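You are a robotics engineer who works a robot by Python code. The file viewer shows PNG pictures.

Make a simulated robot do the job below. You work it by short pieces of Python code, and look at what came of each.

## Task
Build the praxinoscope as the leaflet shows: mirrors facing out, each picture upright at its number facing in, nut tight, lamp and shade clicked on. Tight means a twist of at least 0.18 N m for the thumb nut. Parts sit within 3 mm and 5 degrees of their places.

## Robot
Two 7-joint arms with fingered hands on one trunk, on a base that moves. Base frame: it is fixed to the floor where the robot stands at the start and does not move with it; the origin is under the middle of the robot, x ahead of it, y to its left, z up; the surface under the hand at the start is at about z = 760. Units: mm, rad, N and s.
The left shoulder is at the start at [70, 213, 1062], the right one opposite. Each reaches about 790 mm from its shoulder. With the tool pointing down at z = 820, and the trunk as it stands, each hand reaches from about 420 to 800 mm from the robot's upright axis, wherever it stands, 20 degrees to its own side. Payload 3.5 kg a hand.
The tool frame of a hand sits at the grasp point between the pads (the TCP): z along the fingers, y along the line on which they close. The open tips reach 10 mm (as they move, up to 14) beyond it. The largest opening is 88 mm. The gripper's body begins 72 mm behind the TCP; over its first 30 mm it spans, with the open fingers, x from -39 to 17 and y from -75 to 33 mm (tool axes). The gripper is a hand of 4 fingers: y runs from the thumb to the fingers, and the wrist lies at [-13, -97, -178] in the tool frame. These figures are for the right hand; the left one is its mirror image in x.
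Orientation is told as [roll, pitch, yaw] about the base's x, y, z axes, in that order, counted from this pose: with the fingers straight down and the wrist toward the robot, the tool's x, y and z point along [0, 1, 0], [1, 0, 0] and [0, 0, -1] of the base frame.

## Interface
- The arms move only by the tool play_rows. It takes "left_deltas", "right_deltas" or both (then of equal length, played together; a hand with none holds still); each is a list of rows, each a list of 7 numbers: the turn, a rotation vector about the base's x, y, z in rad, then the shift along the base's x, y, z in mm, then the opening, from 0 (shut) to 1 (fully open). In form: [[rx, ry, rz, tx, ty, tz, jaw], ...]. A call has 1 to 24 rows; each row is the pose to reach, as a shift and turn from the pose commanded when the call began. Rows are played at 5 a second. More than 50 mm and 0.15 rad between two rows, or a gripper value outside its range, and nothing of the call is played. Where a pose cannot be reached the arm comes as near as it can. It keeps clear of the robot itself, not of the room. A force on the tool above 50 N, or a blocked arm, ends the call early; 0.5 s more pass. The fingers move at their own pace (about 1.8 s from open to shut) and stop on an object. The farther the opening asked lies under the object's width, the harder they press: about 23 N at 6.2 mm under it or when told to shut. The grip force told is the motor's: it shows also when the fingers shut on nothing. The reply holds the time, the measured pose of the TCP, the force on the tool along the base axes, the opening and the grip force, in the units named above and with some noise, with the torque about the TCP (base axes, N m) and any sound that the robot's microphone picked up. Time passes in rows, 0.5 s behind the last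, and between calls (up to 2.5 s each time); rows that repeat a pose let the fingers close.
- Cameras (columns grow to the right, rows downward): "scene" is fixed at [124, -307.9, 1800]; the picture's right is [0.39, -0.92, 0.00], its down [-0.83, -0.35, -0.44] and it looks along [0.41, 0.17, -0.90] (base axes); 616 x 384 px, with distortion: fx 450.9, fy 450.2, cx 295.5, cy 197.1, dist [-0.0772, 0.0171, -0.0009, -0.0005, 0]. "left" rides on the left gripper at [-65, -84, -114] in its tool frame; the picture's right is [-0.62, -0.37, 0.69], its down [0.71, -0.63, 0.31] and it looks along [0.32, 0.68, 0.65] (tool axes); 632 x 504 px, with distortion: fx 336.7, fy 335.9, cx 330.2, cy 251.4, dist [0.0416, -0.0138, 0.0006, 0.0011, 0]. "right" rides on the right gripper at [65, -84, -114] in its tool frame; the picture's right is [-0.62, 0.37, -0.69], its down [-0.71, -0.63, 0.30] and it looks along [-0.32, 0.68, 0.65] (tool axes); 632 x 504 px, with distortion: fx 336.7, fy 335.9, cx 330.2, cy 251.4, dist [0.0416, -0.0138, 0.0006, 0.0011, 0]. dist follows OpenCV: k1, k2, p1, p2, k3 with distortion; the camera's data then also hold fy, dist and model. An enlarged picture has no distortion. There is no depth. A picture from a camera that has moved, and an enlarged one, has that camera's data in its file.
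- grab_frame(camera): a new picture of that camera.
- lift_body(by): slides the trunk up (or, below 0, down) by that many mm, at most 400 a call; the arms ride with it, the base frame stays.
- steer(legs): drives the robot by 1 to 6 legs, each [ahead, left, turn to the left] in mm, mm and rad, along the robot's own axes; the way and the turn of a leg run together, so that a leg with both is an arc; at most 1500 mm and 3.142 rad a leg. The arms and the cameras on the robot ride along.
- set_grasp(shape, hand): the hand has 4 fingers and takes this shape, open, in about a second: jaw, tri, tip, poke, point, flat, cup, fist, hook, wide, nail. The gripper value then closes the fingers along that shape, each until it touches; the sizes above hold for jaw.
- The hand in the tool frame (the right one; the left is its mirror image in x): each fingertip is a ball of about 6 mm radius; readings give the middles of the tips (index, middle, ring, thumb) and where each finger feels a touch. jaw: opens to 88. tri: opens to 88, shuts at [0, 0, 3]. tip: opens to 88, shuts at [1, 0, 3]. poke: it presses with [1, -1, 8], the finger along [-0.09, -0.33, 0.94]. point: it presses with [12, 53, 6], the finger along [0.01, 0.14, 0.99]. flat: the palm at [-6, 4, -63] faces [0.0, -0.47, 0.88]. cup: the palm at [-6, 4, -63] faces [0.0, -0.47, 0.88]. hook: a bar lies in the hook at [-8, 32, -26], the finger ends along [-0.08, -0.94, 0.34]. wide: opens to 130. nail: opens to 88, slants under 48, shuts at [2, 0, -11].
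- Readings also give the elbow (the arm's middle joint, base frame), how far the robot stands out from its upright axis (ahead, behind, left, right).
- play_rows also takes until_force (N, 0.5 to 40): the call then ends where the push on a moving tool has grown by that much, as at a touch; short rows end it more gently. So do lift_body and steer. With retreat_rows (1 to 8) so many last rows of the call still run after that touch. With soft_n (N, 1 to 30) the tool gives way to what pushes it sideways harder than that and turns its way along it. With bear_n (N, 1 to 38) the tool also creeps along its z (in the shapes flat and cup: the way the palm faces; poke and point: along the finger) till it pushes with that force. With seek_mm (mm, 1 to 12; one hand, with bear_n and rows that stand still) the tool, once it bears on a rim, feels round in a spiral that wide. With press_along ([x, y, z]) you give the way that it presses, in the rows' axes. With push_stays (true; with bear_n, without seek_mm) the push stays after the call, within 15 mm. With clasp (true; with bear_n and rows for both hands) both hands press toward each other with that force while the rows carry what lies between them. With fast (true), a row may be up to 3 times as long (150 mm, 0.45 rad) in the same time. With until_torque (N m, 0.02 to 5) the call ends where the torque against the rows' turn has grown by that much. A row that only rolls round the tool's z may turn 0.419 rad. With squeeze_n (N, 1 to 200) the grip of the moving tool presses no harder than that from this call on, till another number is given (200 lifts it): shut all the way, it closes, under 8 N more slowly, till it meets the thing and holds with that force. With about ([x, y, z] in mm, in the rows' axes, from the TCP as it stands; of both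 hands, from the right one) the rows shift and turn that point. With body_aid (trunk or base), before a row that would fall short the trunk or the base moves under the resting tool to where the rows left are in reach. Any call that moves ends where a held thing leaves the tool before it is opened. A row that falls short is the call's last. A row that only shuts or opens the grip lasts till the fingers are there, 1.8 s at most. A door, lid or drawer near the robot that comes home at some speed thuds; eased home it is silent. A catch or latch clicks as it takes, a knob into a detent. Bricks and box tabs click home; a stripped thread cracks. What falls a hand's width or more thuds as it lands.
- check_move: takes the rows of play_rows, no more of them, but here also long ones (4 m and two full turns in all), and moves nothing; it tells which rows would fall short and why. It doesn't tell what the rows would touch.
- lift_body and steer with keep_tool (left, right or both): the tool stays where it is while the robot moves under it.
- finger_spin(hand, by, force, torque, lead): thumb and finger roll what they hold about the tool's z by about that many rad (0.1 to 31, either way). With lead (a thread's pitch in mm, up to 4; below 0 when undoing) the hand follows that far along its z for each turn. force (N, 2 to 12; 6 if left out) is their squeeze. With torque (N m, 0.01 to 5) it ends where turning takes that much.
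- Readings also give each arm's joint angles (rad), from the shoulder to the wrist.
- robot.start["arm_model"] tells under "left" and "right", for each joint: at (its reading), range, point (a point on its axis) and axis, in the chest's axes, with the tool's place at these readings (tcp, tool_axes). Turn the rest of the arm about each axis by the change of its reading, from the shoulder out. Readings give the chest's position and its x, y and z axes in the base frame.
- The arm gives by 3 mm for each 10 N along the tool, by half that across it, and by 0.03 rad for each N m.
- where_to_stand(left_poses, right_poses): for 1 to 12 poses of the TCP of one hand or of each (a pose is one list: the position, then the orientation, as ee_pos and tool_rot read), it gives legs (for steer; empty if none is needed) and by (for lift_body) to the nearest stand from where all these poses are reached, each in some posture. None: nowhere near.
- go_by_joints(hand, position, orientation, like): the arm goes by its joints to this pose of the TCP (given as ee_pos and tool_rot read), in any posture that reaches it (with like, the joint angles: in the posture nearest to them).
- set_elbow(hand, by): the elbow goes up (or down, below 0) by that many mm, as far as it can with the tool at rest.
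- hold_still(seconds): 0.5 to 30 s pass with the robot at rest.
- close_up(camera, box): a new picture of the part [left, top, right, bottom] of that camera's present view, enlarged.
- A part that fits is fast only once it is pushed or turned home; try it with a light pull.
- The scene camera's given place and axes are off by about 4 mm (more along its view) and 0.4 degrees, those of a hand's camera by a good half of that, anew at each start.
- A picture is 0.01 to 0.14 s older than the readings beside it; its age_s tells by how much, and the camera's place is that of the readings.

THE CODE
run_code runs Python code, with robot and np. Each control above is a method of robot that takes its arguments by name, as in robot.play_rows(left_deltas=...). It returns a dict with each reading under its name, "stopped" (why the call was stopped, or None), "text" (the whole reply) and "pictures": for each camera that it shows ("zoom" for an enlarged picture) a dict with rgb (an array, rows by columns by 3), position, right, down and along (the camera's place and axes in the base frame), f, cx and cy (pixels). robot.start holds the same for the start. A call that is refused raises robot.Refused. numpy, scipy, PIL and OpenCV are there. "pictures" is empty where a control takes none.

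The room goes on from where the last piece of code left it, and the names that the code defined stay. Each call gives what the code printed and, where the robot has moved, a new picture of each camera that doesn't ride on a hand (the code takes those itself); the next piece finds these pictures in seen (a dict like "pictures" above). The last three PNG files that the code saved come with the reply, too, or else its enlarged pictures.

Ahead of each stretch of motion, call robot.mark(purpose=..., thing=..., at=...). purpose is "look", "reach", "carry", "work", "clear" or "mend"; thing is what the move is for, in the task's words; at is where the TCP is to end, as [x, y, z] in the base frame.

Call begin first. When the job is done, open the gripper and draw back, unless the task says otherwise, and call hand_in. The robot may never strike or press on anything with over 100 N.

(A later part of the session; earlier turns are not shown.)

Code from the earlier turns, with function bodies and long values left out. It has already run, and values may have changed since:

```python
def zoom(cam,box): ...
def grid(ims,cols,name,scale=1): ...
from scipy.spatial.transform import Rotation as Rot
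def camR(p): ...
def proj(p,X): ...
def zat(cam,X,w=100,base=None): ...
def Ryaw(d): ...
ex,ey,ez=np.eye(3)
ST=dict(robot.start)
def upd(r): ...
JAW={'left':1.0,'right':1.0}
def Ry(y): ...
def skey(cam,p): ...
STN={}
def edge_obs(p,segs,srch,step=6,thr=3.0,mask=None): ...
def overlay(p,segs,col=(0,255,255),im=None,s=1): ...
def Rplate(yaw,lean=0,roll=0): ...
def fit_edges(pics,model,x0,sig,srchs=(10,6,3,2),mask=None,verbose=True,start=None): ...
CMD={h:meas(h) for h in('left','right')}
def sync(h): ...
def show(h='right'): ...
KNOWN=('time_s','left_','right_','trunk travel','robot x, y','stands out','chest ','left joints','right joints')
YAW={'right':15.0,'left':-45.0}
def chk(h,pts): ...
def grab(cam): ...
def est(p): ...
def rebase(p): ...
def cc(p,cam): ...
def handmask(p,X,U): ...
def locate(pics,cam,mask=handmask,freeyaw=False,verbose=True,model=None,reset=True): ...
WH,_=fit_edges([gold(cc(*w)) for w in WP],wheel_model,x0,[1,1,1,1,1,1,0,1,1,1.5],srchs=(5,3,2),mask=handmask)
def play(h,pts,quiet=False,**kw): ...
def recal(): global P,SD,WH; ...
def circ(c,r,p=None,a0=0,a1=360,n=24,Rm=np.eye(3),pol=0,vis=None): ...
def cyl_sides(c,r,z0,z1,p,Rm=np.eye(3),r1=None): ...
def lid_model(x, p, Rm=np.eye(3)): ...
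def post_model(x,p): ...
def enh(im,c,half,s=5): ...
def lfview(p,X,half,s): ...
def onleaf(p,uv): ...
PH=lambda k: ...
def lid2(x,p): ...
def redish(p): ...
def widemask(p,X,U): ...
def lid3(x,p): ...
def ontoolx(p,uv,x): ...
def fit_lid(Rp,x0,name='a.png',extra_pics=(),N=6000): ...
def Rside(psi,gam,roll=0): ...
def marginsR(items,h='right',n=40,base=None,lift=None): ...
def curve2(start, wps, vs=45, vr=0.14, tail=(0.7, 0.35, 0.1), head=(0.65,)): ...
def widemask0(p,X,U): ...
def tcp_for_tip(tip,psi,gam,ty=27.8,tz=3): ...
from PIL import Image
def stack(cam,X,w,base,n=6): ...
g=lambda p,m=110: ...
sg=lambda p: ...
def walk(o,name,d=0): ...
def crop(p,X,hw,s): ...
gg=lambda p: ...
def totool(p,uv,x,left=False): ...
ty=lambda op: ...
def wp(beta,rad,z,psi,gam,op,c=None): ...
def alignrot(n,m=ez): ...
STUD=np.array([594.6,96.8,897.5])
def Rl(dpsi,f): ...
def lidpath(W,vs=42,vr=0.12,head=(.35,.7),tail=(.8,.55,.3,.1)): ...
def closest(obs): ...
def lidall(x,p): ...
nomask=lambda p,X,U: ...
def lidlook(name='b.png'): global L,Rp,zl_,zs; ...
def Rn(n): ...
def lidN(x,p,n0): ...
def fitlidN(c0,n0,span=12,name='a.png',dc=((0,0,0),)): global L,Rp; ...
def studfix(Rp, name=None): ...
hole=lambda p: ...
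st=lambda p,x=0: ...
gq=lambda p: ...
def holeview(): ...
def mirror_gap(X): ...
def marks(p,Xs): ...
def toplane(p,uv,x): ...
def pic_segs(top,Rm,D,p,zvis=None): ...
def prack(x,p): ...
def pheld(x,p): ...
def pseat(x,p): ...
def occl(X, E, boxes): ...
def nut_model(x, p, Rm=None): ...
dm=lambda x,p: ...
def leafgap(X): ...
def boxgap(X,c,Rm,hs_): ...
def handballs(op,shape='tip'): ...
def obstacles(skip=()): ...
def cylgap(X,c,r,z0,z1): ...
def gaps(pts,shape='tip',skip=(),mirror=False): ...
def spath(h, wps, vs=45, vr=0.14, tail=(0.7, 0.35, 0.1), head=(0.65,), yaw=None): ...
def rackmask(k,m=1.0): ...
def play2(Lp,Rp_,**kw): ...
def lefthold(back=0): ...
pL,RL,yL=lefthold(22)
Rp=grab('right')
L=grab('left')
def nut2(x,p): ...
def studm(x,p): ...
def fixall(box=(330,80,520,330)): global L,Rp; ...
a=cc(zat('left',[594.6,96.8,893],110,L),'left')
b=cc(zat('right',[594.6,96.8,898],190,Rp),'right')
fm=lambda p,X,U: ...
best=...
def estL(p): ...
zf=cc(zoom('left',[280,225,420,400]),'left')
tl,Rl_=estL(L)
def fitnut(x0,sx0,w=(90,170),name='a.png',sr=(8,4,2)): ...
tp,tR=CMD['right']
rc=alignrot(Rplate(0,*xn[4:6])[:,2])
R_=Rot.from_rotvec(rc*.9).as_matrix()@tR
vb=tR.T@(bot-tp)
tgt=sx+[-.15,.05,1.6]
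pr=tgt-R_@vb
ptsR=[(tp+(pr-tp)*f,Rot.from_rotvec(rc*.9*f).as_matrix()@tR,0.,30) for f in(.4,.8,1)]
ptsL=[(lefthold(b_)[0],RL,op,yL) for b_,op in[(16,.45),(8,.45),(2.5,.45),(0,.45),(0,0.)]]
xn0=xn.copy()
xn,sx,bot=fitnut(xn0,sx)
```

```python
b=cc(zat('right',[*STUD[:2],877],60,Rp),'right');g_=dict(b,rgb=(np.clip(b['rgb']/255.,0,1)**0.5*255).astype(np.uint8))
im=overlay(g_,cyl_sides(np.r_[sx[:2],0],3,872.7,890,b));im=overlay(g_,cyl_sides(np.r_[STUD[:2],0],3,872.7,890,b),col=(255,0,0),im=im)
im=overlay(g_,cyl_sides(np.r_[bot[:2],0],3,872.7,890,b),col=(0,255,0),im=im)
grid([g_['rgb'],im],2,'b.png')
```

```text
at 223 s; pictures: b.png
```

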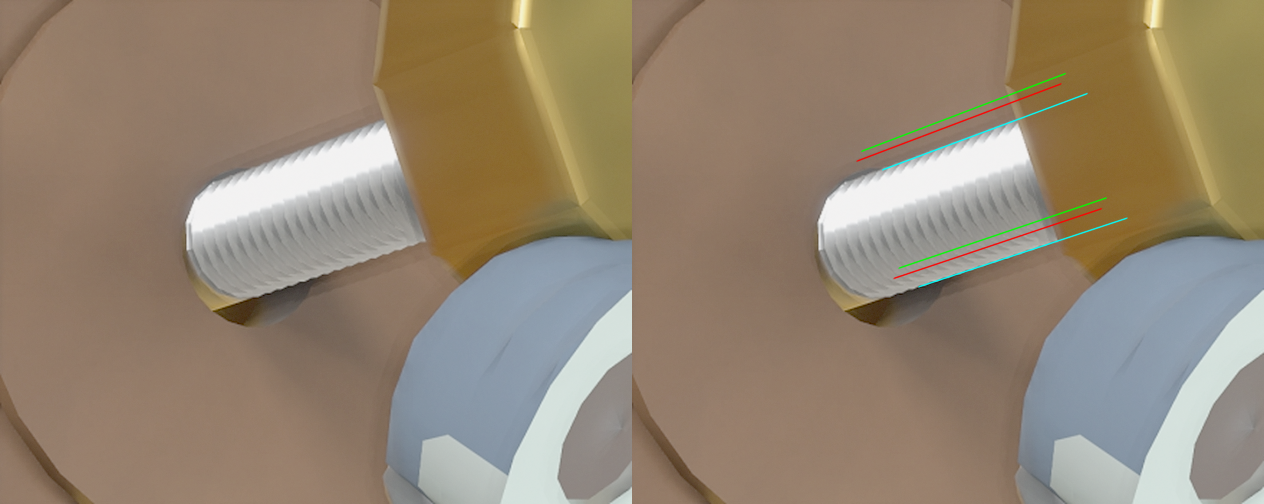

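```python
p0,Rs=CMD['right'];d_=np.array([.55,-.9,0])
pts=[(p0+d_*f-ez*z,Rs,0.,30) for f,z in[(1,0),(1,1.2),(1,2.6),(1,4),(1,5.5),(1,7)]]
robot.mark(purpose='carry',thing='thumb nut',at=[float(v) for v in pts[3][0]])
r=play('right',pts,until_force=2.5);show('left')
fixall();xn0=xn.copy();xn0[:3]=sx+[0,0,12];xn,sx2,bot=fitnut(xn0,sx,sr=(20,12,6,3,2))
```

```text
>>  ['left_touch: [[-6.2, 12.0, 2.0], [8.6, 12.0, 2.4], [22.8, 13.6, -0.6], [0.5, -13.0, 4.7]]', 'right_touch: [[1.2, 11.9, 3.9], -, -, [0.3, -14.7, 2.8]]']
right t 224.3 pos [598.0, 95.7, 904.7] rot [ 1.55 -1.49 29.74] F [0.2, -0.5, -1.1] T [0.0, 0.0, -0.02] w 21.2 gf 8.3 q [1.96, 0.489, 0.579, 2.086, 0.363, 0.634, -0.545]
left t 224.3 pos [525.5, 185.7, 809.4] rot [  0.   -17.93 -54.09] F [0.8, -1.8, 0.7] T [0.06, 0.05, -0.04] w 20.2 gf 7.9 q [1.464, 0.307, 0.559, 1.669, -0.445, 0.192, -1.669]
stations [ 0.32 -0.52 -0.56  0.04 -0.06 -0.01 -0.06] [ 0.05  0.09 -0.33  0.02  0.04  0.   -0.01]
56 [593.26  95.89 909.86  20.34  -2.91   0.98   8.    13.16] stud [595.42  96.06 898.82] in hand [ 2.96 -3.82 -4.72] bottom-stud [-1.5   0.06 -2.1 ] stud in hand [ 1.72 -2.12  6.33]
at 224 s; pictures: scene, a.png
```

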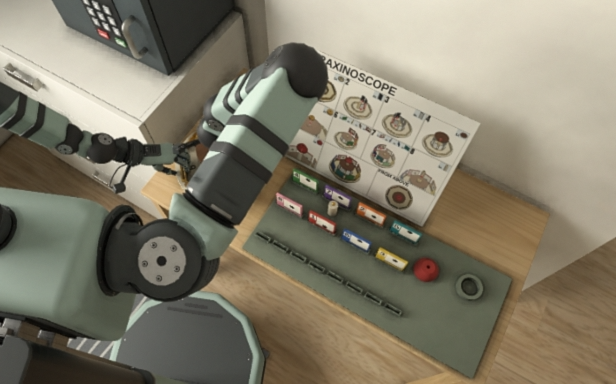

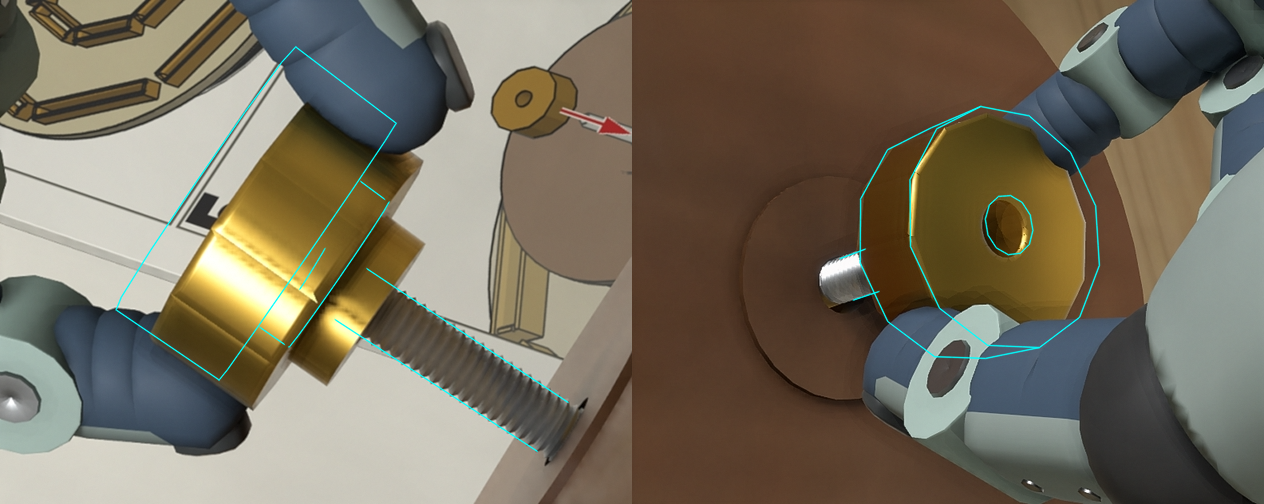

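```python
xn0=np.r_[sx2[:2],906.5,19,0,0,8,14];xn,sx2,bot=fitnut(xn0,sx2,sr=(12,6,3,2))
```

```text
147 [595.56  95.49 906.25  14.01  -0.02   3.31   8.    14.03] stud [595.3   96.08 898.82] in hand [ 1.36 -2.1  -1.11] bottom-stud [ 0.26  0.21 -6.58] stud in hand [ 1.8  -2.21  6.33]
at 224 s; pictures: a.png
```

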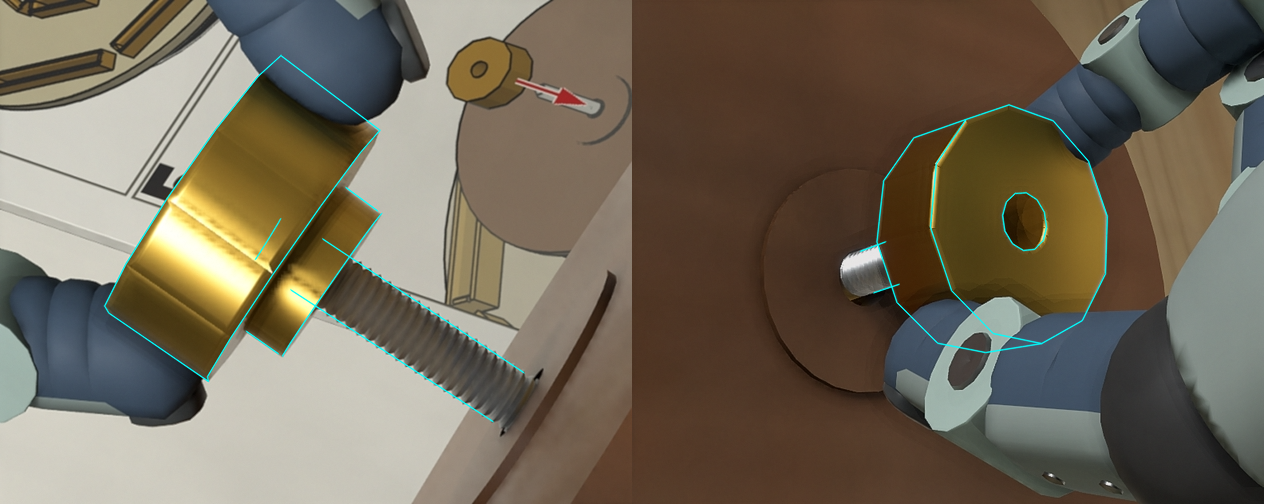

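```python
p0,Rs=CMD['right'];Rv=Rot.from_rotvec(-rc*.9).as_matrix()@Rs;d_=np.array([-.1,.5,0])
pts=[(p0+d_*f-ez*z,Rot.from_rotvec(-rc*.9*f).as_matrix()@Rs,0.,30) for f,z in[(.6,1.5),(1,4),(1,7),(1,10),(1,13),(1,16),(1,18),(1,20)]]
robot.mark(purpose='carry',thing='thumb nut',at=[float(v) for v in pts[-1][0]])
r=play('right',pts,until_force=2.5);show('left')
fixall();tp,tR=est(Rp);xn0=np.r_[sx2[:2],tp[2]+1.2,15,0,0,8,14];xn,sx3,bot=fitnut(xn0,sx2,sr=(12,6,3,2))
```

```text
>> stopped in row 8 (right hand): the force on the tool changed by as much as was asked; ['left_touch: [[-5.5, 11.7, 2.1], [9.6, 12.0, 1.5], [22.6, 12.4, -1.8], [0.3, -13.3, 3.8]]', 'right_touch: [[0.9, 11.3, 3.0], -, -, [2.1, -14.9, 3.7]]']
right t 226.4 pos [597.9, 95.9, 889.6] rot [-0.17  0.   29.85] F [-0.5, -0.7, 0.4] T [-0.02, 0.01, 0.05] w 21.6 gf 8.7 q [1.922, 0.442, 0.578, 2.044, 0.387, 0.63, -0.522]
left t 226.4 pos [525.5, 185.6, 809.5] rot [  0.   -17.82 -54.09] F [1.4, -1.4, 0.5] T [0.07, 0.06, -0.04] w 20.3 gf 8.3 q [1.466, 0.305, 0.56, 1.669, -0.442, 0.194, -1.665]
stations [ 0.3  -0.5  -0.57  0.03 -0.06 -0.01 -0.02] [-0.31 -0.03 -0.72  0.    0.07 -0.    0.25]
166 [595.05  96.28 890.12  11.74  -0.78  -0.48   8.    13.35] stud [595.39  96.24 898.78] in hand [ 1.78 -2.15 -0.92] bottom-stud [ -0.16  -0.08 -22.02] stud in hand [ 1.58 -1.87 -9.58]
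at 226 s; pictures: scene, a.png
```

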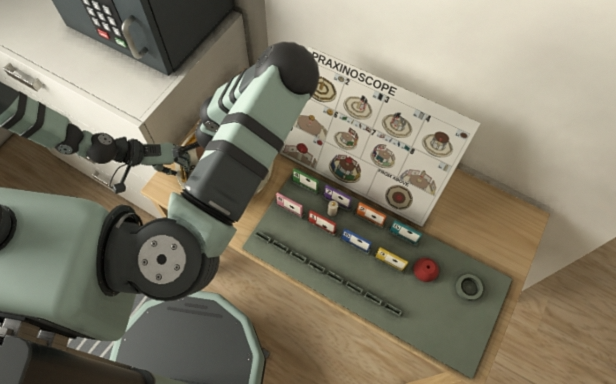

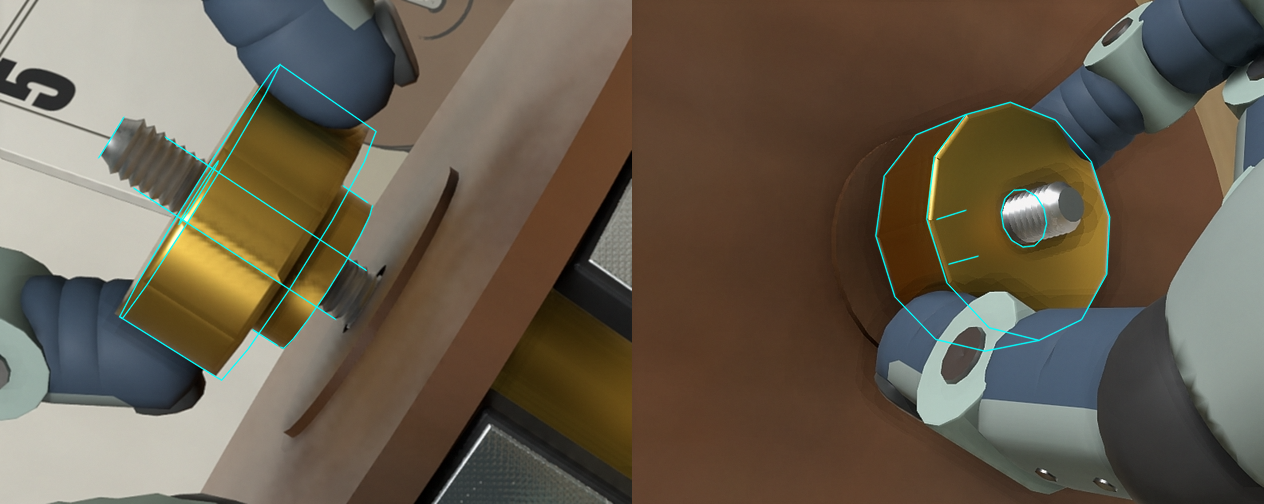

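```python
robot.mark(purpose='work',thing='thumb nut',at=[595.,96.,885.5])
r=upd(robot.finger_spin(hand='right',by=31,force=6,torque=0.1,lead=1.0));print([l for l in r['text'].split('\n') if not l.startswith(KNOWN)],r['stopped']);show('right');show('left');sync('right')
fixall();tp,tR=est(Rp);xn0=np.r_[sx3[:2],tp[2]+1.0,15,0,0,8,14];xn,sx3,bot=fitnut(xn0,sx3,sr=(12,6,3,2))
```

```text
['fingers rolled: 19.513', 'strokes: 30'] None
right t 285.8 pos [598.4, 96.8, 885.9] rot [-0.11 -0.11 29.85] F [0.0, -1.0, -0.7] T [0.0, 0.0, -0.01] w 30.9 gf 0.0 q [1.913, 0.44, 0.576, 2.037, 0.379, 0.634, -0.527]
left t 285.8 pos [525.6, 185.8, 809.7] rot [  0.   -17.82 -54.09] F [3.0, -2.1, 2.5] T [0.1, 0.03, -0.01] w 19.2 gf 7.9 q [1.466, 0.305, 0.56, 1.669, -0.442, 0.194, -1.665]
stations [ 0.32 -0.57 -0.55  0.05 -0.06 -0.02 -0.22] [-0.18 -0.57 -0.18 -0.03  0.04 -0.02 -0.04]
213 [594.73  96.29 886.63   7.74   0.03  -0.     8.    13.95] stud [595.33  96.21 898.78] in hand [ 1.74 -2.92 -0.49] bottom-stud [ -0.6    0.08 -26.11] stud in hand [  1.4   -2.45 -12.64]
at 286 s; pictures: scene, a.png
```

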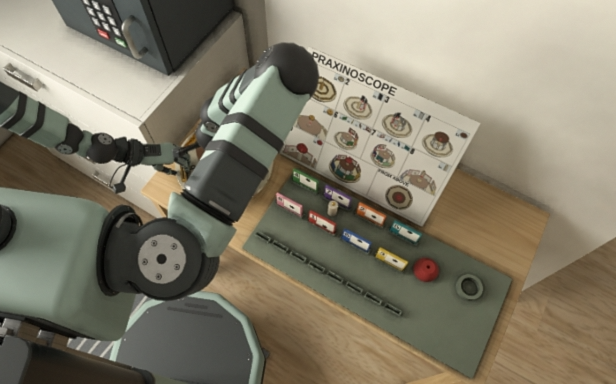

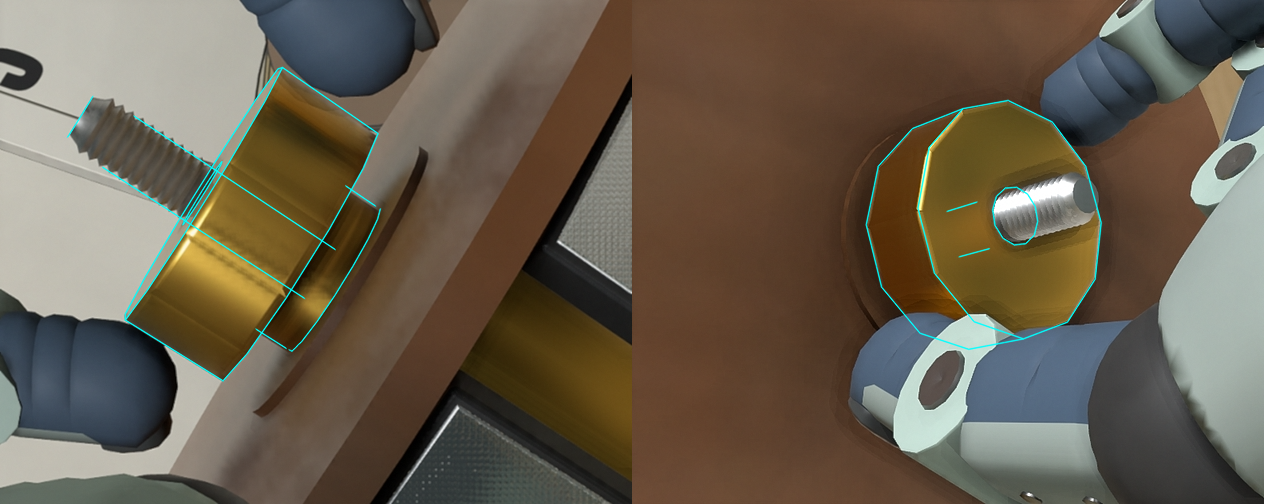

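```python
robot.mark(purpose='work',thing='thumb nut',at=[595.,96.,885.3])
r=upd(robot.finger_spin(hand='right',by=5,force=10,torque=0.24,lead=1.0));print([l for l in r['text'].split('\n') if not l.startswith(KNOWN)],r['stopped']);show('right');show('left');sync('right');print(ST['left_fingertips'],ST['right_fingertips'])
fixall();tp,tR=est(Rp);xn0=np.r_[sx3[:2],886.4,15,0,0,8,14];xn,sx3,bot=fitnut(xn0,sx3,sr=(12,6,3,2))
```

```text
['fingers rolled: 3.072', 'strokes: 4', 'stopped: the grip shut on nothing'] the grip shut on nothing
right t 324.0 pos [576.8, 76.6, 888.6] rot [ -0.06  -1.49 -34.21] F [0.2, 0.3, 0.2] T [-0.03, -0.02, -0.04] w 0.0 gf 9.2 q [1.972, -0.243, 0.511, 1.923, 1.021, 0.143, 1.288]
left t 324.0 pos [525.4, 185.3, 809.6] rot [  0.06 -17.82 -54.2 ] F [2.7, -3.7, 0.9] T [0.09, 0.06, -0.04] w 19.9 gf 7.8 q [1.459, 0.302, 0.56, 1.662, -0.443, 0.192, -1.667]
[[-4.8, 14.6, 3.4], [10.8, 16.1, 2.9], [22.6, 17.1, 0.8], [-0.9, -16.6, 2.0]] [[2.2, 1.4, 3.7], [-7.1, -3.2, -45.2], [-20.7, -5.7, -51.3], [-6.1, -3.4, 2.2]]
stations [ 0.29 -0.61 -0.49  0.04 -0.06 -0.02 -0.1 ] [-0.45  0.02 -0.32 -0.    0.01 -0.01  0.  ]
229 [594.18  97.   886.63  14.1    0.05   0.1    8.    13.88] stud [595.08  95.91 898.81] in hand [26.98  3.44  2.75] bottom-stud [ -0.91   1.11 -26.07] stud in hand [26.61  5.1  -9.4 ]
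at 324 s; pictures: scene, a.png
```

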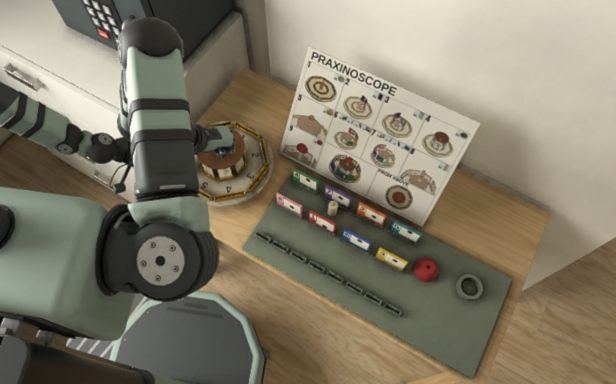

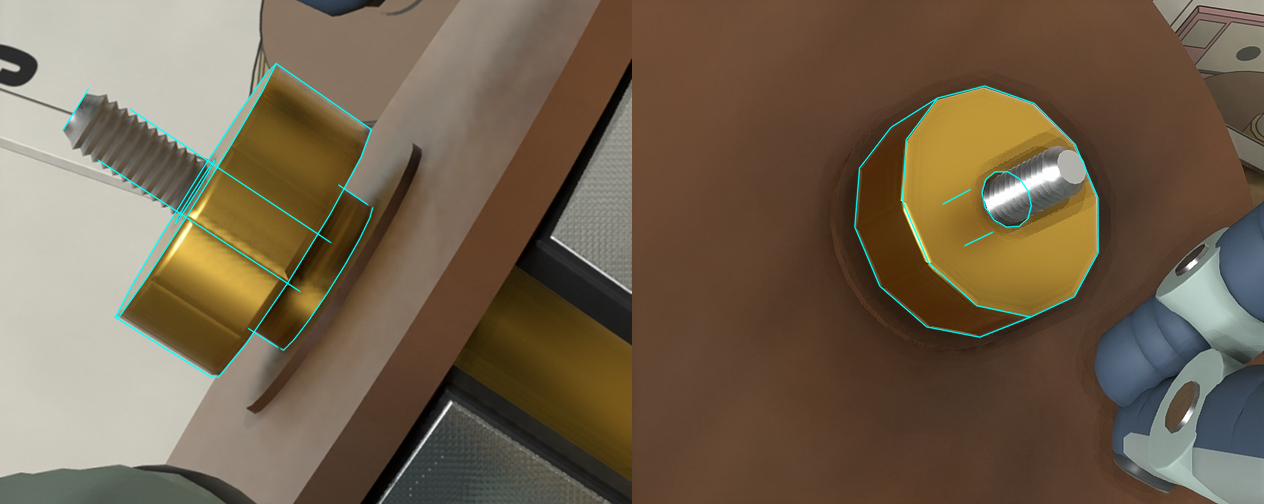

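```python
rebase(Rp);p0,Rs=CMD['right'];JAW['right']=0.;YAW['right']=-34.2
NC=np.array([594.5,96.7,886.6]);v0=Rs.T@(NC-p0);v1=np.array([.9,-.6,-1.5]);print(v0)
R1_=Ry(29);rv=Rot.from_matrix(R1_@Rs.T).as_rotvec();pts=[]
for f,g_,op in[(0,0,.12),(.04,0,.25),(.14,.05,.38),(.27,.2,.5),(.4,.42,.6),(.53,.65,.7),(.66,.84,.8),(.79,.95,.9),(.91,1,1),(.98,1,1),(1,1,1)][1:]:
    R_=Rot.from_rotvec(rv*f).as_matrix()@Rs;pts.append((NC-R_@(v0+(v1-v0)*g_),R_,op,29))
print(chk('right',pts),np.round(pts[-1][0],1))
robot.mark(purpose='mend',thing='thumb nut',at=[float(v) for v in pts[-1][0]])
r=play('right',pts)
r=upd(robot.set_grasp(shape='tri',hand='right'));JAW['right']=1.;show('right');print(ST['right_fingertips'])
fixall();xn,sx3,bot=fitnut(xn,sx3,sr=(12,6,3,2))
```

```text
[26.92  3.87  2.78]
every row is in reach [595.5  96.2 885.1]
  >>  ['left_touch: [[-5.0, 12.6, 2.7], [9.8, 12.4, 2.7], [23.4, 12.7, -0.6], [-0.4, -13.2, 4.7]]']
right t 327.1 pos [596.6, 98.3, 885.3] rot [-0.34  0.23 28.93] F [-0.8, -0.1, -0.5] T [0.04, 0.04, 0.01] w 82.4 gf 0.1 q [2.054, 0.038, 0.208, 2.042, 0.073, 0.613, -0.225]
right t 328.0 pos [596.4, 98.2, 885.5] rot [-0.34  0.17 28.93] F [0.5, -0.7, 0.2] T [-0.03, 0.0, 0.01] w 78.3 gf 0.0 q [2.054, 0.038, 0.208, 2.042, 0.075, 0.613, -0.223]
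[[7.3, 49.4, 1.9], [-6.6, 43.8, 3.3], [-21.4, -5.6, -45.8], [0.7, -50.6, 1.2]]
stations [-0.47 -0.89  0.51  0.   -0.08 -0.06 -0.23] [ 0.02 -0.8   0.59 -0.04 -0.02 -0.02  0.06]
214 [594.62  97.04 885.63  14.49   0.17  -0.11   8.    13.89] stud [595.17  96.04 898.76] in hand [ 0.13 -1.   -1.04] bottom-stud [ -0.59   0.97 -27.02] stud in hand [ -1.06  -1.05 -14.16]
at 329 s; pictures: scene, a.png
```

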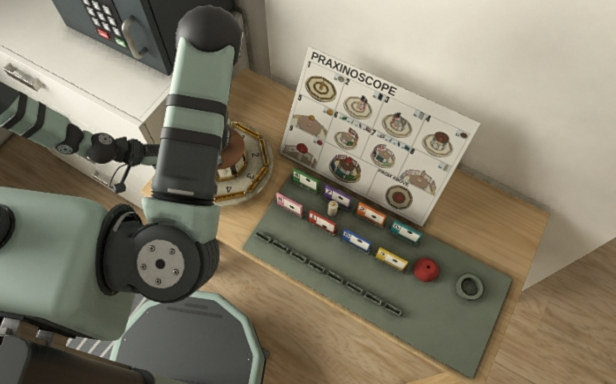

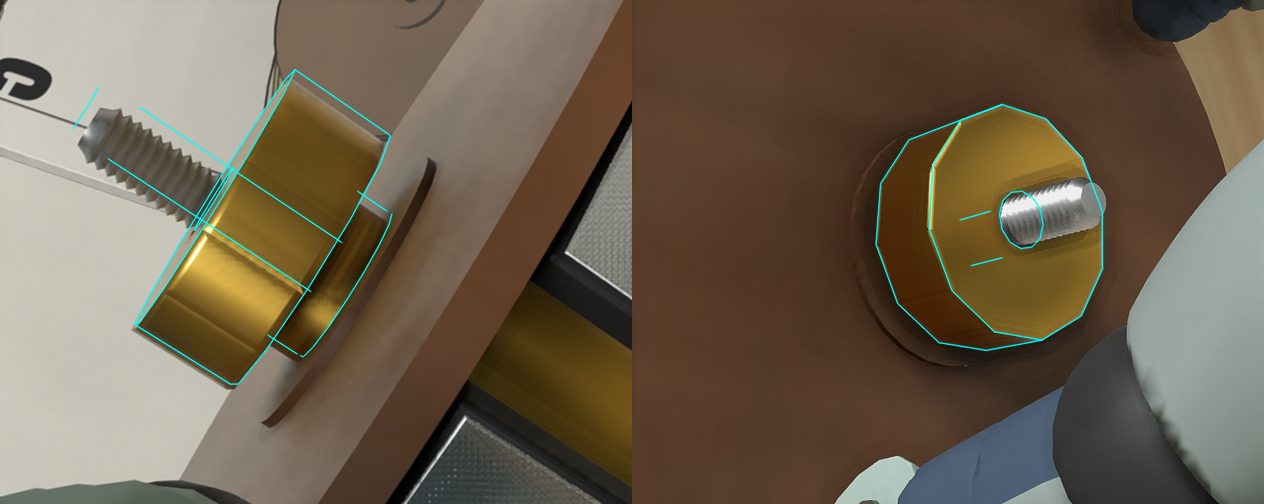

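```python
Rp=grab('right');p0,Rs=CMD['right']
p1=p0+Rs@[-.6,-.3,0]
robot.mark(purpose='work',thing='thumb nut',at=[float(v) for v in p1])
r=play('right',[(p1,Rs,0.,29)]*3,squeeze_n=18);print(ST['right_fingertips'],ST.get('right_mean force'),ST.get('left_mean force'));show('left')
def axtorque():
    c=np.array([595.,96.5]);o=[]
    for h in('right','left'):
        F=np.array(ST[h+'_contact_force']);rr=(np.array(ST[h+'_ee_pos'][:2])+([-1.5,-1] if h=='right' else [0,1.5])-c)/1000;o.append(round(ST[h+'_torque'][2]+rr[0]*F[1]-rr[1]*F[0],3))
    return o
print('axis torques',axtorque())
def twist(n,step,off=3.,**kw):
    p0,Rs=CMD['right'];pv=p0+Rs@[0,off,0];pts=[]
    for i in range(1,n+1):
        Rz=Rot.from_euler('z',-step*i).as_matrix();pts.append((pv+Rz@(p0-pv),Rz@Rs,0.,YAW['right']-np.degrees(step*i)))
    r=play('right',pts,**kw);show('left');print(ST['right_fingertips'],'axis torques',axtorque());return r
r=twist(20,0.02,until_torque=0.2)
Rp=grab('right');L=grab('left');grid([zat('left',NC,120,L)['rgb'],zat('right',NC,170,Rp)['rgb']],2,'b.png')
```

```text
>>  ['left_touch: [[-5.2, 11.1, 2.2], [8.7, 11.9, 2.2], [21.9, 12.3, -0.8], [-0.4, -13.8, 4.0]]', 'right_touch: [[6.4, 13.6, 3.1], [-5.5, 12.0, 2.2], -, [0.2, -13.7, 2.0]]']
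right t 334.6 pos [596.2, 97.8, 884.9] rot [-0.34  0.23 28.93] F [0.9, -0.9, -0.5] T [0.02, -0.02, 0.02] w 20.8 gf 14.0 q [2.054, 0.038, 0.208, 2.046, 0.073, 0.616, -0.225]
[[6.9, 15.7, 3.1], [-7.3, 15.4, 2.6], [-20.9, -6.1, -50.4], [-0.2, -17.2, 2.2]] [0.51, 0.3, -0.3] [2.39, -2.69, 1.33]
left t 334.6 pos [525.6, 184.5, 809.8] rot [  0.   -17.82 -54.09] F [1.7, -2.6, 0.9] T [0.02, 0.06, -0.06] w 19.7 gf 8.0 q [1.459, 0.304, 0.56, 1.662, -0.445, 0.192, -1.667]
axis torques [np.float64(0.02), np.float64(-0.032)]
  >> stopped in row 12 (right hand): the torque grew by the amount asked; the commanded po ['left_touch: [[-4.8, 11.4, 2.0], [9.3, 12.8, 1.9], [22.9, 13.1, -1.0], [0.2, -14.1, 4.3]]', 'right_touch: [[6.2, 12.3, 3.4], [-6.0, 12.9, 3.6], -, [-1.6, -13.7, 1.9]]']
right t 339.1 pos [596.5, 98.1, 885.1] rot [-0.11  0.29 16.96] F [0.2, 0.6, 0.4] T [0.0, -0.01, 0.18] w 18.0 gf 17.6 q [2.046, -0.021, 0.297, 2.044, 0.34, 0.62, 0.145]
left t 339.1 pos [526.5, 185.9, 810.6] rot [  0.   -17.59 -54.26] F [2.5, -0.6, -0.1] T [0.07, 0.05, -0.05] w 19.7 gf 8.2 q [1.459, 0.302, 0.56, 1.658, -0.442, 0.192, -1.665]
[[9.5, 13.9, 2.7], [-6.6, 15.5, 3.3], [-20.4, -3.9, -54.5], [-1.8, -16.8, 1.2]] axis torques [np.float64(0.18), np.float64(-0.236)]
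at 339 s; pictures: scene, b.png
```

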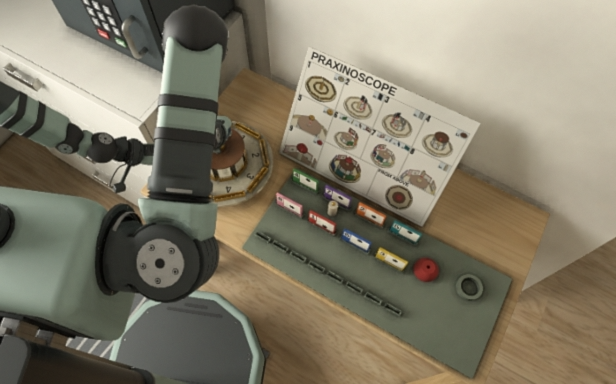

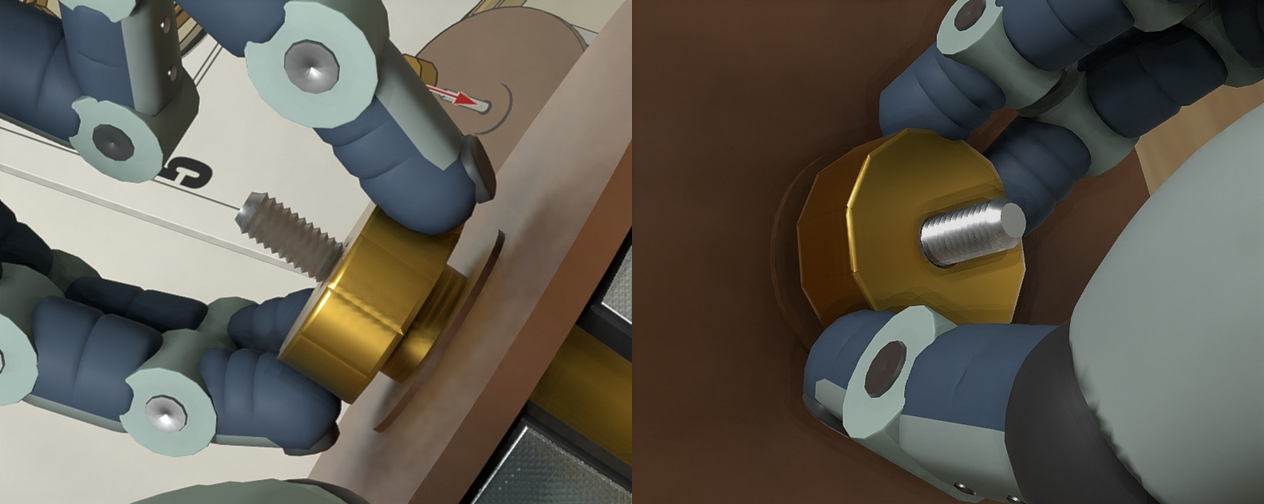

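```python
def nutyaw(y0):
    fixall();global xn
    x0=xn.copy();x0[2]=886.6;x0[3]=y0;xn,_,_=fitnut(x0,sx3,sr=(8,4,2))
nutyaw(12)
r=twist(14,0.018,until_torque=0.09)
r=upd(robot.hold_still(seconds=0.5));print('axis torques',axtorque(),[l for l in r['text'].split('\n') if 'mean' in l or 'sound' in l])
nutyaw(xn[3]-4)
```

```text
stations [ 0.32  0.75 -0.56  0.01 -0.07  0.05 -0.52] [-0.16 -0.06  0.79 -0.02 -0.01 -0.   -0.42]
190 [594.79  96.2  886.37  12.85   0.02  -0.02   8.    13.91] stud [595.18  95.85 898.56] in hand [-0.38 -0.89 -2.  ] bottom-stud [ -0.39   0.34 -26.11] stud in hand [ -0.8   -0.72 -14.19]
  >>  ['left_touch: [[-5.5, 10.3, 3.0], [8.8, 11.7, 2.4], [23.4, 12.6, -1.5], [0.2, -14.0, 4.8]]', 'right_touch: [[4.0, 6.2, 1.5], [-6.7, 10.7, 3.1], -, [7.2, -4.8, 3.4]]']
right t 343.1 pos [597.5, 103.3, 885.3] rot [0.23 0.   2.35] F [7.4, 8.8, -0.9] T [0.01, -0.02, 0.02] w 12.0 gf 18.2 q [2.019, -0.108, 0.4, 2.0, 0.639, 0.531, 0.571]
left t 343.1 pos [526.9, 186.2, 810.6] rot [  0.   -17.88 -54.03] F [1.1, -3.2, -0.1] T [0.06, 0.06, -0.07] w 19.1 gf 8.2 q [1.461, 0.3, 0.56, 1.663, -0.442, 0.195, -1.665]
[[6.7, 8.2, 2.2], [-8.5, 14.7, 2.6], [-20.4, -3.9, -54.5], [11.2, -1.1, -2.0]] axis torques [np.float64(-0.014), np.float64(0.048)]
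axis torques [np.float64(0.008), np.float64(-0.026)] ['left_mean force: [1.5, -2.77, 0.61]', 'right_mean force: [6.88, 8.74, -0.03]']
stations [ 0.21  0.78 -0.51  0.02 -0.05  0.05 -0.72] [-0.61 -0.27 -0.41 -0.01  0.06 -0.02 -0.75]
139 [594.92  96.19 886.38  10.63  -0.02   0.05   8.    13.91] stud [595.26  96.17 898.76] in hand [-7.07 -3.28 -1.14] bottom-stud [ -0.33   0.03 -26.29] stud in hand [ -7.01  -3.02 -13.51]
at 344 s; pictures: scene, a.png
```

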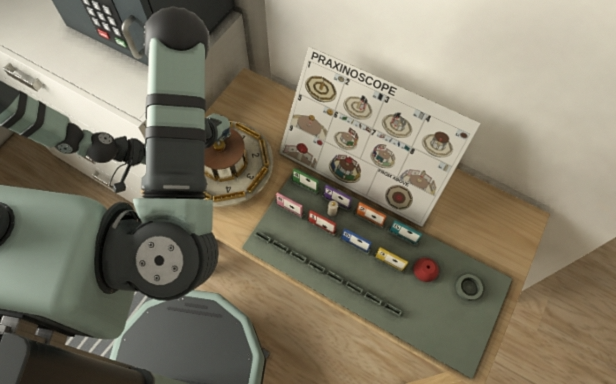

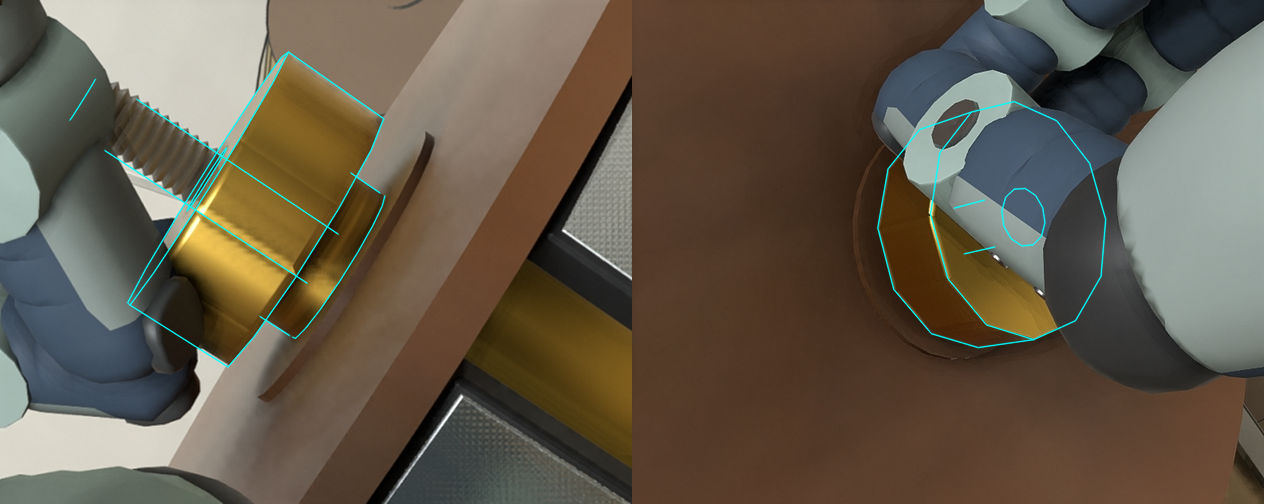

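```python
WH[3]-=0.6
p0,Rs=CMD['right'];R1_=Ryaw(26)@Rs;pts=[(p0,Rs,.25,2),(p0,Rs,.42,2)]+[(p0,Ryaw(26*f)@Rs,.45,2+26*f) for f in(.25,.55,.85,1)]
robot.mark(purpose='mend',thing='thumb nut',at=[596.,97.,885.])
r=play('right',pts);print(ST['right_fingertips'])
nutyaw(xn[3])
```

```text
>>  ['left_touch: [[-5.6, 10.9, 3.3], [9.1, 10.7, 2.4], [23.2, 11.8, -1.1], [0.1, -13.7, 4.2]]']
right t 346.4 pos [595.2, 96.7, 884.1] rot [-0.34  0.23 28.36] F [-0.7, -0.4, 0.0] T [-0.01, -0.01, 0.0] w 39.3 gf 0.1 q [2.056, 0.033, 0.211, 2.044, 0.086, 0.613, -0.204]
[[6.5, 26.5, 2.9], [-6.7, 26.3, 2.8], [-21.2, -6.4, -45.8], [-0.6, -26.1, 1.7]]
stations [ 0.27  0.71 -0.55  0.02 -0.04  0.05  0.36] [-0.55 -0.22  0.71 -0.02  0.02 -0.01  0.49]
205 [594.51  96.41 886.39  11.74   0.04  -0.02   8.    13.89] stud [595.26  96.08 898.55] in hand [-0.99 -0.83 -1.41] bottom-stud [ -0.76   0.33 -26.05] stud in hand [ -1.69  -0.39 -13.58]
at 346 s; pictures: scene, a.png
```

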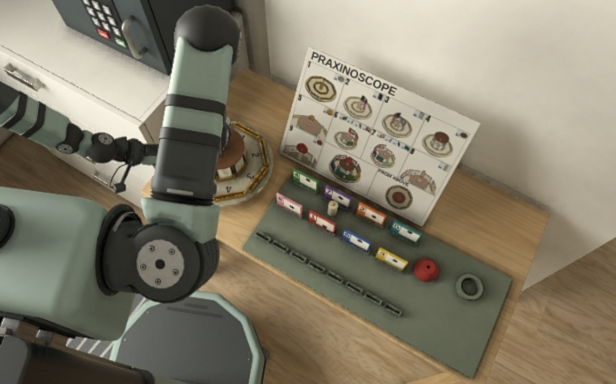

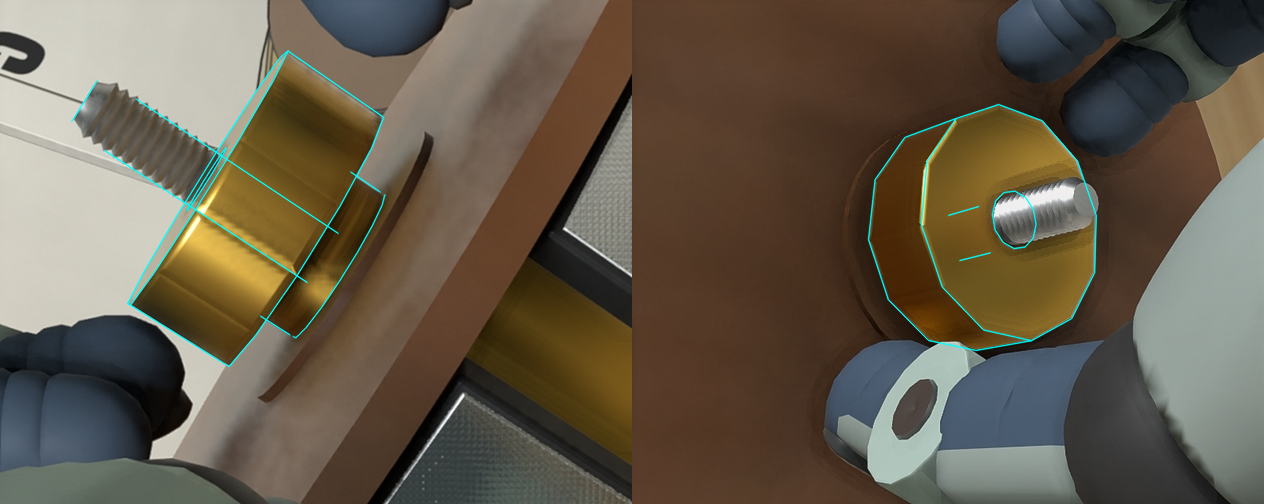

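```python
p0,Rs=CMD['right'];p1=p0+Rs@[-2.2,-.2,0]
robot.mark(purpose='work',thing='thumb nut',at=[float(v) for v in p1])
r=play('right',[(p1,Rs,.42,28.4),(p1,Rs,0.,28.4)]+[(p1,Rs,0.,28.4)]*3,squeeze_n=200);print(ST['right_fingertips'],ST.get('right_mean force'),ST.get('left_mean force'),axtorque())
r=twist(12,0.02,off=-2.,until_torque=0.25);print(r['stopped'])
```

```text
>>  ['left_touch: [[-4.5, 11.2, 1.3], [9.6, 11.2, 2.3], [22.0, 12.0, -0.6], [-0.1, -13.8, 4.2]]', 'right_touch: [[6.1, 12.0, 4.5], [-6.1, 11.1, 4.4], -, [-0.5, -14.3, 2.0]]']
right t 348.8 pos [595.8, 95.7, 884.9] rot [-0.23  0.23 28.3 ] F [0.7, 1.0, 0.1] T [0.01, -0.03, -0.01] w 18.4 gf 23.2 q [2.056, 0.038, 0.206, 2.044, 0.079, 0.613, -0.209]
[[8.7, 15.0, 3.7], [-8.2, 13.5, 2.4], [-20.8, -6.4, -52.7], [-0.5, -18.9, 2.0]] [0.63, 1.0, 0.4] [0.49, -1.39, 0.12] [np.float64(-0.009), np.float64(0.079)]
  >>  ['left_touch: [[-5.0, 10.5, 1.9], [9.4, 11.0, 1.6], [22.2, 12.6, -1.0], [-0.1, -14.3, 4.0]]', 'right_touch: [[6.9, 11.2, 2.7], [-8.0, 10.8, 2.8], -, [-0.9, -14.4, 2.4]]']
right t 352.3 pos [595.9, 96.2, 885.1] rot [ 0.06  0.34 14.84] F [-1.3, 2.3, -0.3] T [0.01, 0.0, 0.21] w 16.9 gf 23.3 q [2.044, -0.03, 0.307, 2.039, 0.38, 0.611, 0.206]
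left t 352.3 pos [526.9, 185.9, 810.7] rot [  0.11 -17.76 -54.2 ] F [2.6, -1.7, 0.6] T [0.09, 0.04, -0.06] w 20.3 gf 8.2 q [1.459, 0.3, 0.56, 1.656, -0.44, 0.192, -1.663]
[[8.9, 13.9, 3.2], [-8.2, 13.5, 2.4], [-21.0, -3.2, -54.9], [-2.2, -18.7, 2.5]] axis torques [np.float64(0.207), np.float64(-0.181)]
None
at 352 s; pictures: scene
```

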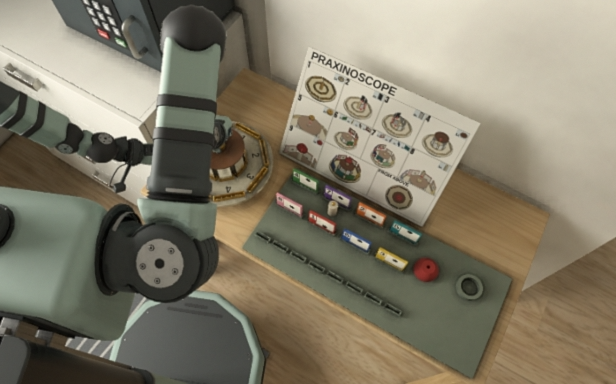

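```python
nutyaw(10)
r=twist(4,0.022,off=-2.,until_torque=0.07);print(r['stopped'])
nutyaw(xn[3]-1)
```

```text
stations [ 0.24  0.71 -0.46  0.02 -0.04  0.05 -0.1 ] [ 0.03 -0.64 -0.3  -0.02  0.02 -0.02 -0.01]
176 [594.39  96.56 886.4   10.44   0.1    0.01   8.    13.88] stud [595.07  95.96 898.56] in hand [ 0.1  -1.72 -1.59] bottom-stud [ -0.71   0.6  -26.05] stud in hand [ -0.63  -1.29 -13.76]
  >>  ['left_touch: [[-5.5, 10.8, 1.7], [9.5, 10.9, 2.0], [22.8, 13.3, -1.5], [0.0, -13.8, 4.3]]', 'right_touch: [[6.3, 11.4, 2.8], [-5.2, 11.0, 5.8], -, [-0.1, -15.2, 2.3]]']
right t 353.3 pos [596.6, 95.0, 885.4] rot [-0.06  0.46  9.51] F [1.0, -1.2, 0.8] T [0.01, -0.08, 0.18] w 17.1 gf 22.8 q [2.037, -0.058, 0.34, 2.03, 0.49, 0.586, 0.358]
left t 353.3 pos [526.9, 185.8, 810.7] rot [  0.06 -17.7  -54.09] F [1.5, -0.7, 0.5] T [0.13, 0.08, -0.04] w 19.7 gf 8.9 q [1.461, 0.3, 0.56, 1.658, -0.44, 0.192, -1.663]
[[8.6, 14.4, 3.4], [-8.1, 13.6, 3.1], [-21.0, -3.2, -54.9], [-1.1, -17.9, 2.0]] axis torques [np.float64(0.182), np.float64(-0.129)]
None
stations [ 0.19  0.75 -0.49  0.   -0.04  0.05 -0.12] [-0.29 -0.03 -0.04  0.01 -0.02 -0.01  0.52]
147 [593.58  96.84 886.48   8.11   0.15   0.01   8.    13.86] stud [595.08  96.01 898.6 ] in hand [ 2.13 -1.63 -1.57] bottom-stud [ -1.54   0.83 -25.98] stud in hand [  1.07  -0.39 -13.71]
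at 353 s; pictures: scene, a.png
```

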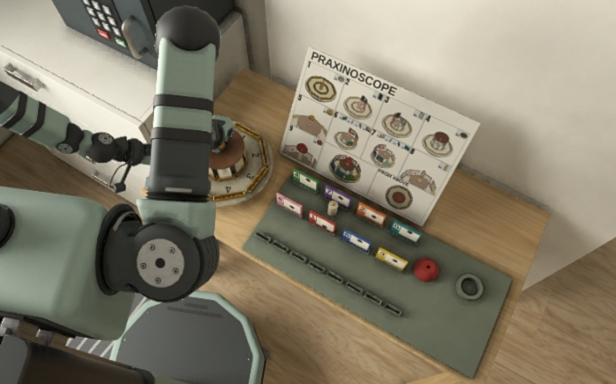

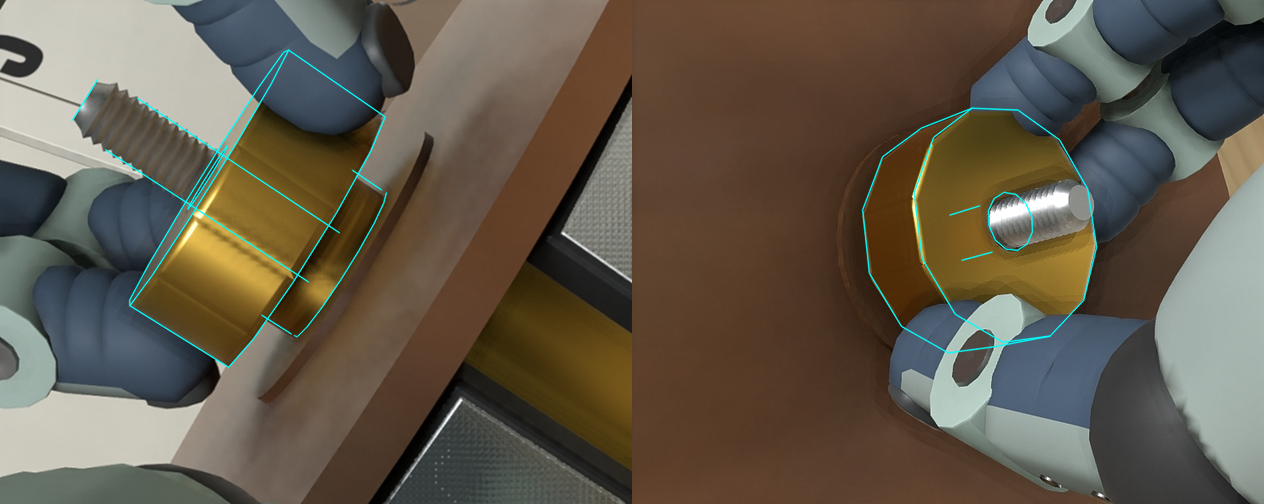

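```python
R28=Rs;p0,Rc_=CMD['right'];rv=Rot.from_matrix(R28@Rc_.T).as_rotvec()
pts=[(p0,Rc_,.25,9),(p0,Rc_,.4,9)]+[(p0+(p1-p0)*f,Rot.from_rotvec(rv*f).as_matrix()@Rc_,.42,28.4) for f in(.35,.75,1)]+[(p1,R28,0.,28.4)]*3
robot.mark(purpose='work',thing='thumb nut',at=[float(v) for v in p1])
r=play('right',pts);print(ST['right_fingertips'],axtorque())
r=twist(8,0.05,off=-1.,until_torque=0.25);print(r['stopped'])
nutyaw(5)
```

```text
>>  ['left_touch: [[-3.9, 10.5, 2.6], [8.2, 10.0, 1.1], [23.0, 11.7, -1.0], [-0.6, -14.3, 3.8]]', 'right_touch: [[7.2, 13.3, 4.4], [-5.3, 12.3, 3.6], -, [0.1, -12.7, 3.7]]']
right t 357.0 pos [596.6, 95.4, 884.0] rot [ 0.34  0.4  28.02] F [-0.8, -0.6, -0.8] T [-0.04, 0.0, -0.07] w 16.6 gf 22.6 q [2.054, 0.042, 0.206, 2.042, 0.077, 0.611, -0.208]
[[9.1, 14.8, 3.8], [-7.2, 15.5, 3.3], [-20.8, -6.2, -50.1], [0.0, -16.5, 3.1]] [np.float64(-0.072), np.float64(0.021)]
  >>  ['left_touch: [[-6.0, 10.8, 3.8], [9.7, 11.2, 1.8], [23.2, 13.1, -1.7], [-0.7, -13.9, 4.1]]', 'right_touch: [[8.4, 12.4, 4.0], [-5.1, 10.1, 5.0], -, [-1.1, -12.8, 1.2]]']
right t 360.1 pos [596.1, 92.8, 883.9] rot [-0.17  0.23  5.61] F [-1.8, -4.3, 0.2] T [0.03, -0.02, 0.21] w 14.8 gf 22.8 q [2.025, -0.082, 0.367, 2.021, 0.574, 0.565, 0.475]
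left t 360.1 pos [526.5, 185.7, 811.0] rot [  0.06 -17.76 -54.14] F [1.9, 0.9, -0.1] T [0.05, 0.01, -0.03] w 18.3 gf 8.3 q [1.459, 0.302, 0.56, 1.658, -0.442, 0.19, -1.663]
[[9.1, 14.8, 3.8], [-8.0, 13.1, 2.4], [-20.9, -3.4, -55.4], [-1.8, -15.7, 1.8]] axis torques [np.float64(0.203), np.float64(-0.264)]
None
stations [ 0.25  0.81 -0.49  0.02 -0.05  0.05  0.01] [-1.47  0.66  0.49  0.04  0.02 -0.    0.36]
124 [593.1   97.02 886.5   17.66   0.12   0.06   8.    13.83] stud [595.18  95.91 898.6 ] in hand [ 3.14 -0.39 -2.08] bottom-stud [ -2.11   1.12 -25.93] stud in hand [  1.83   1.51 -14.18]
at 360 s; pictures: scene, a.png
```

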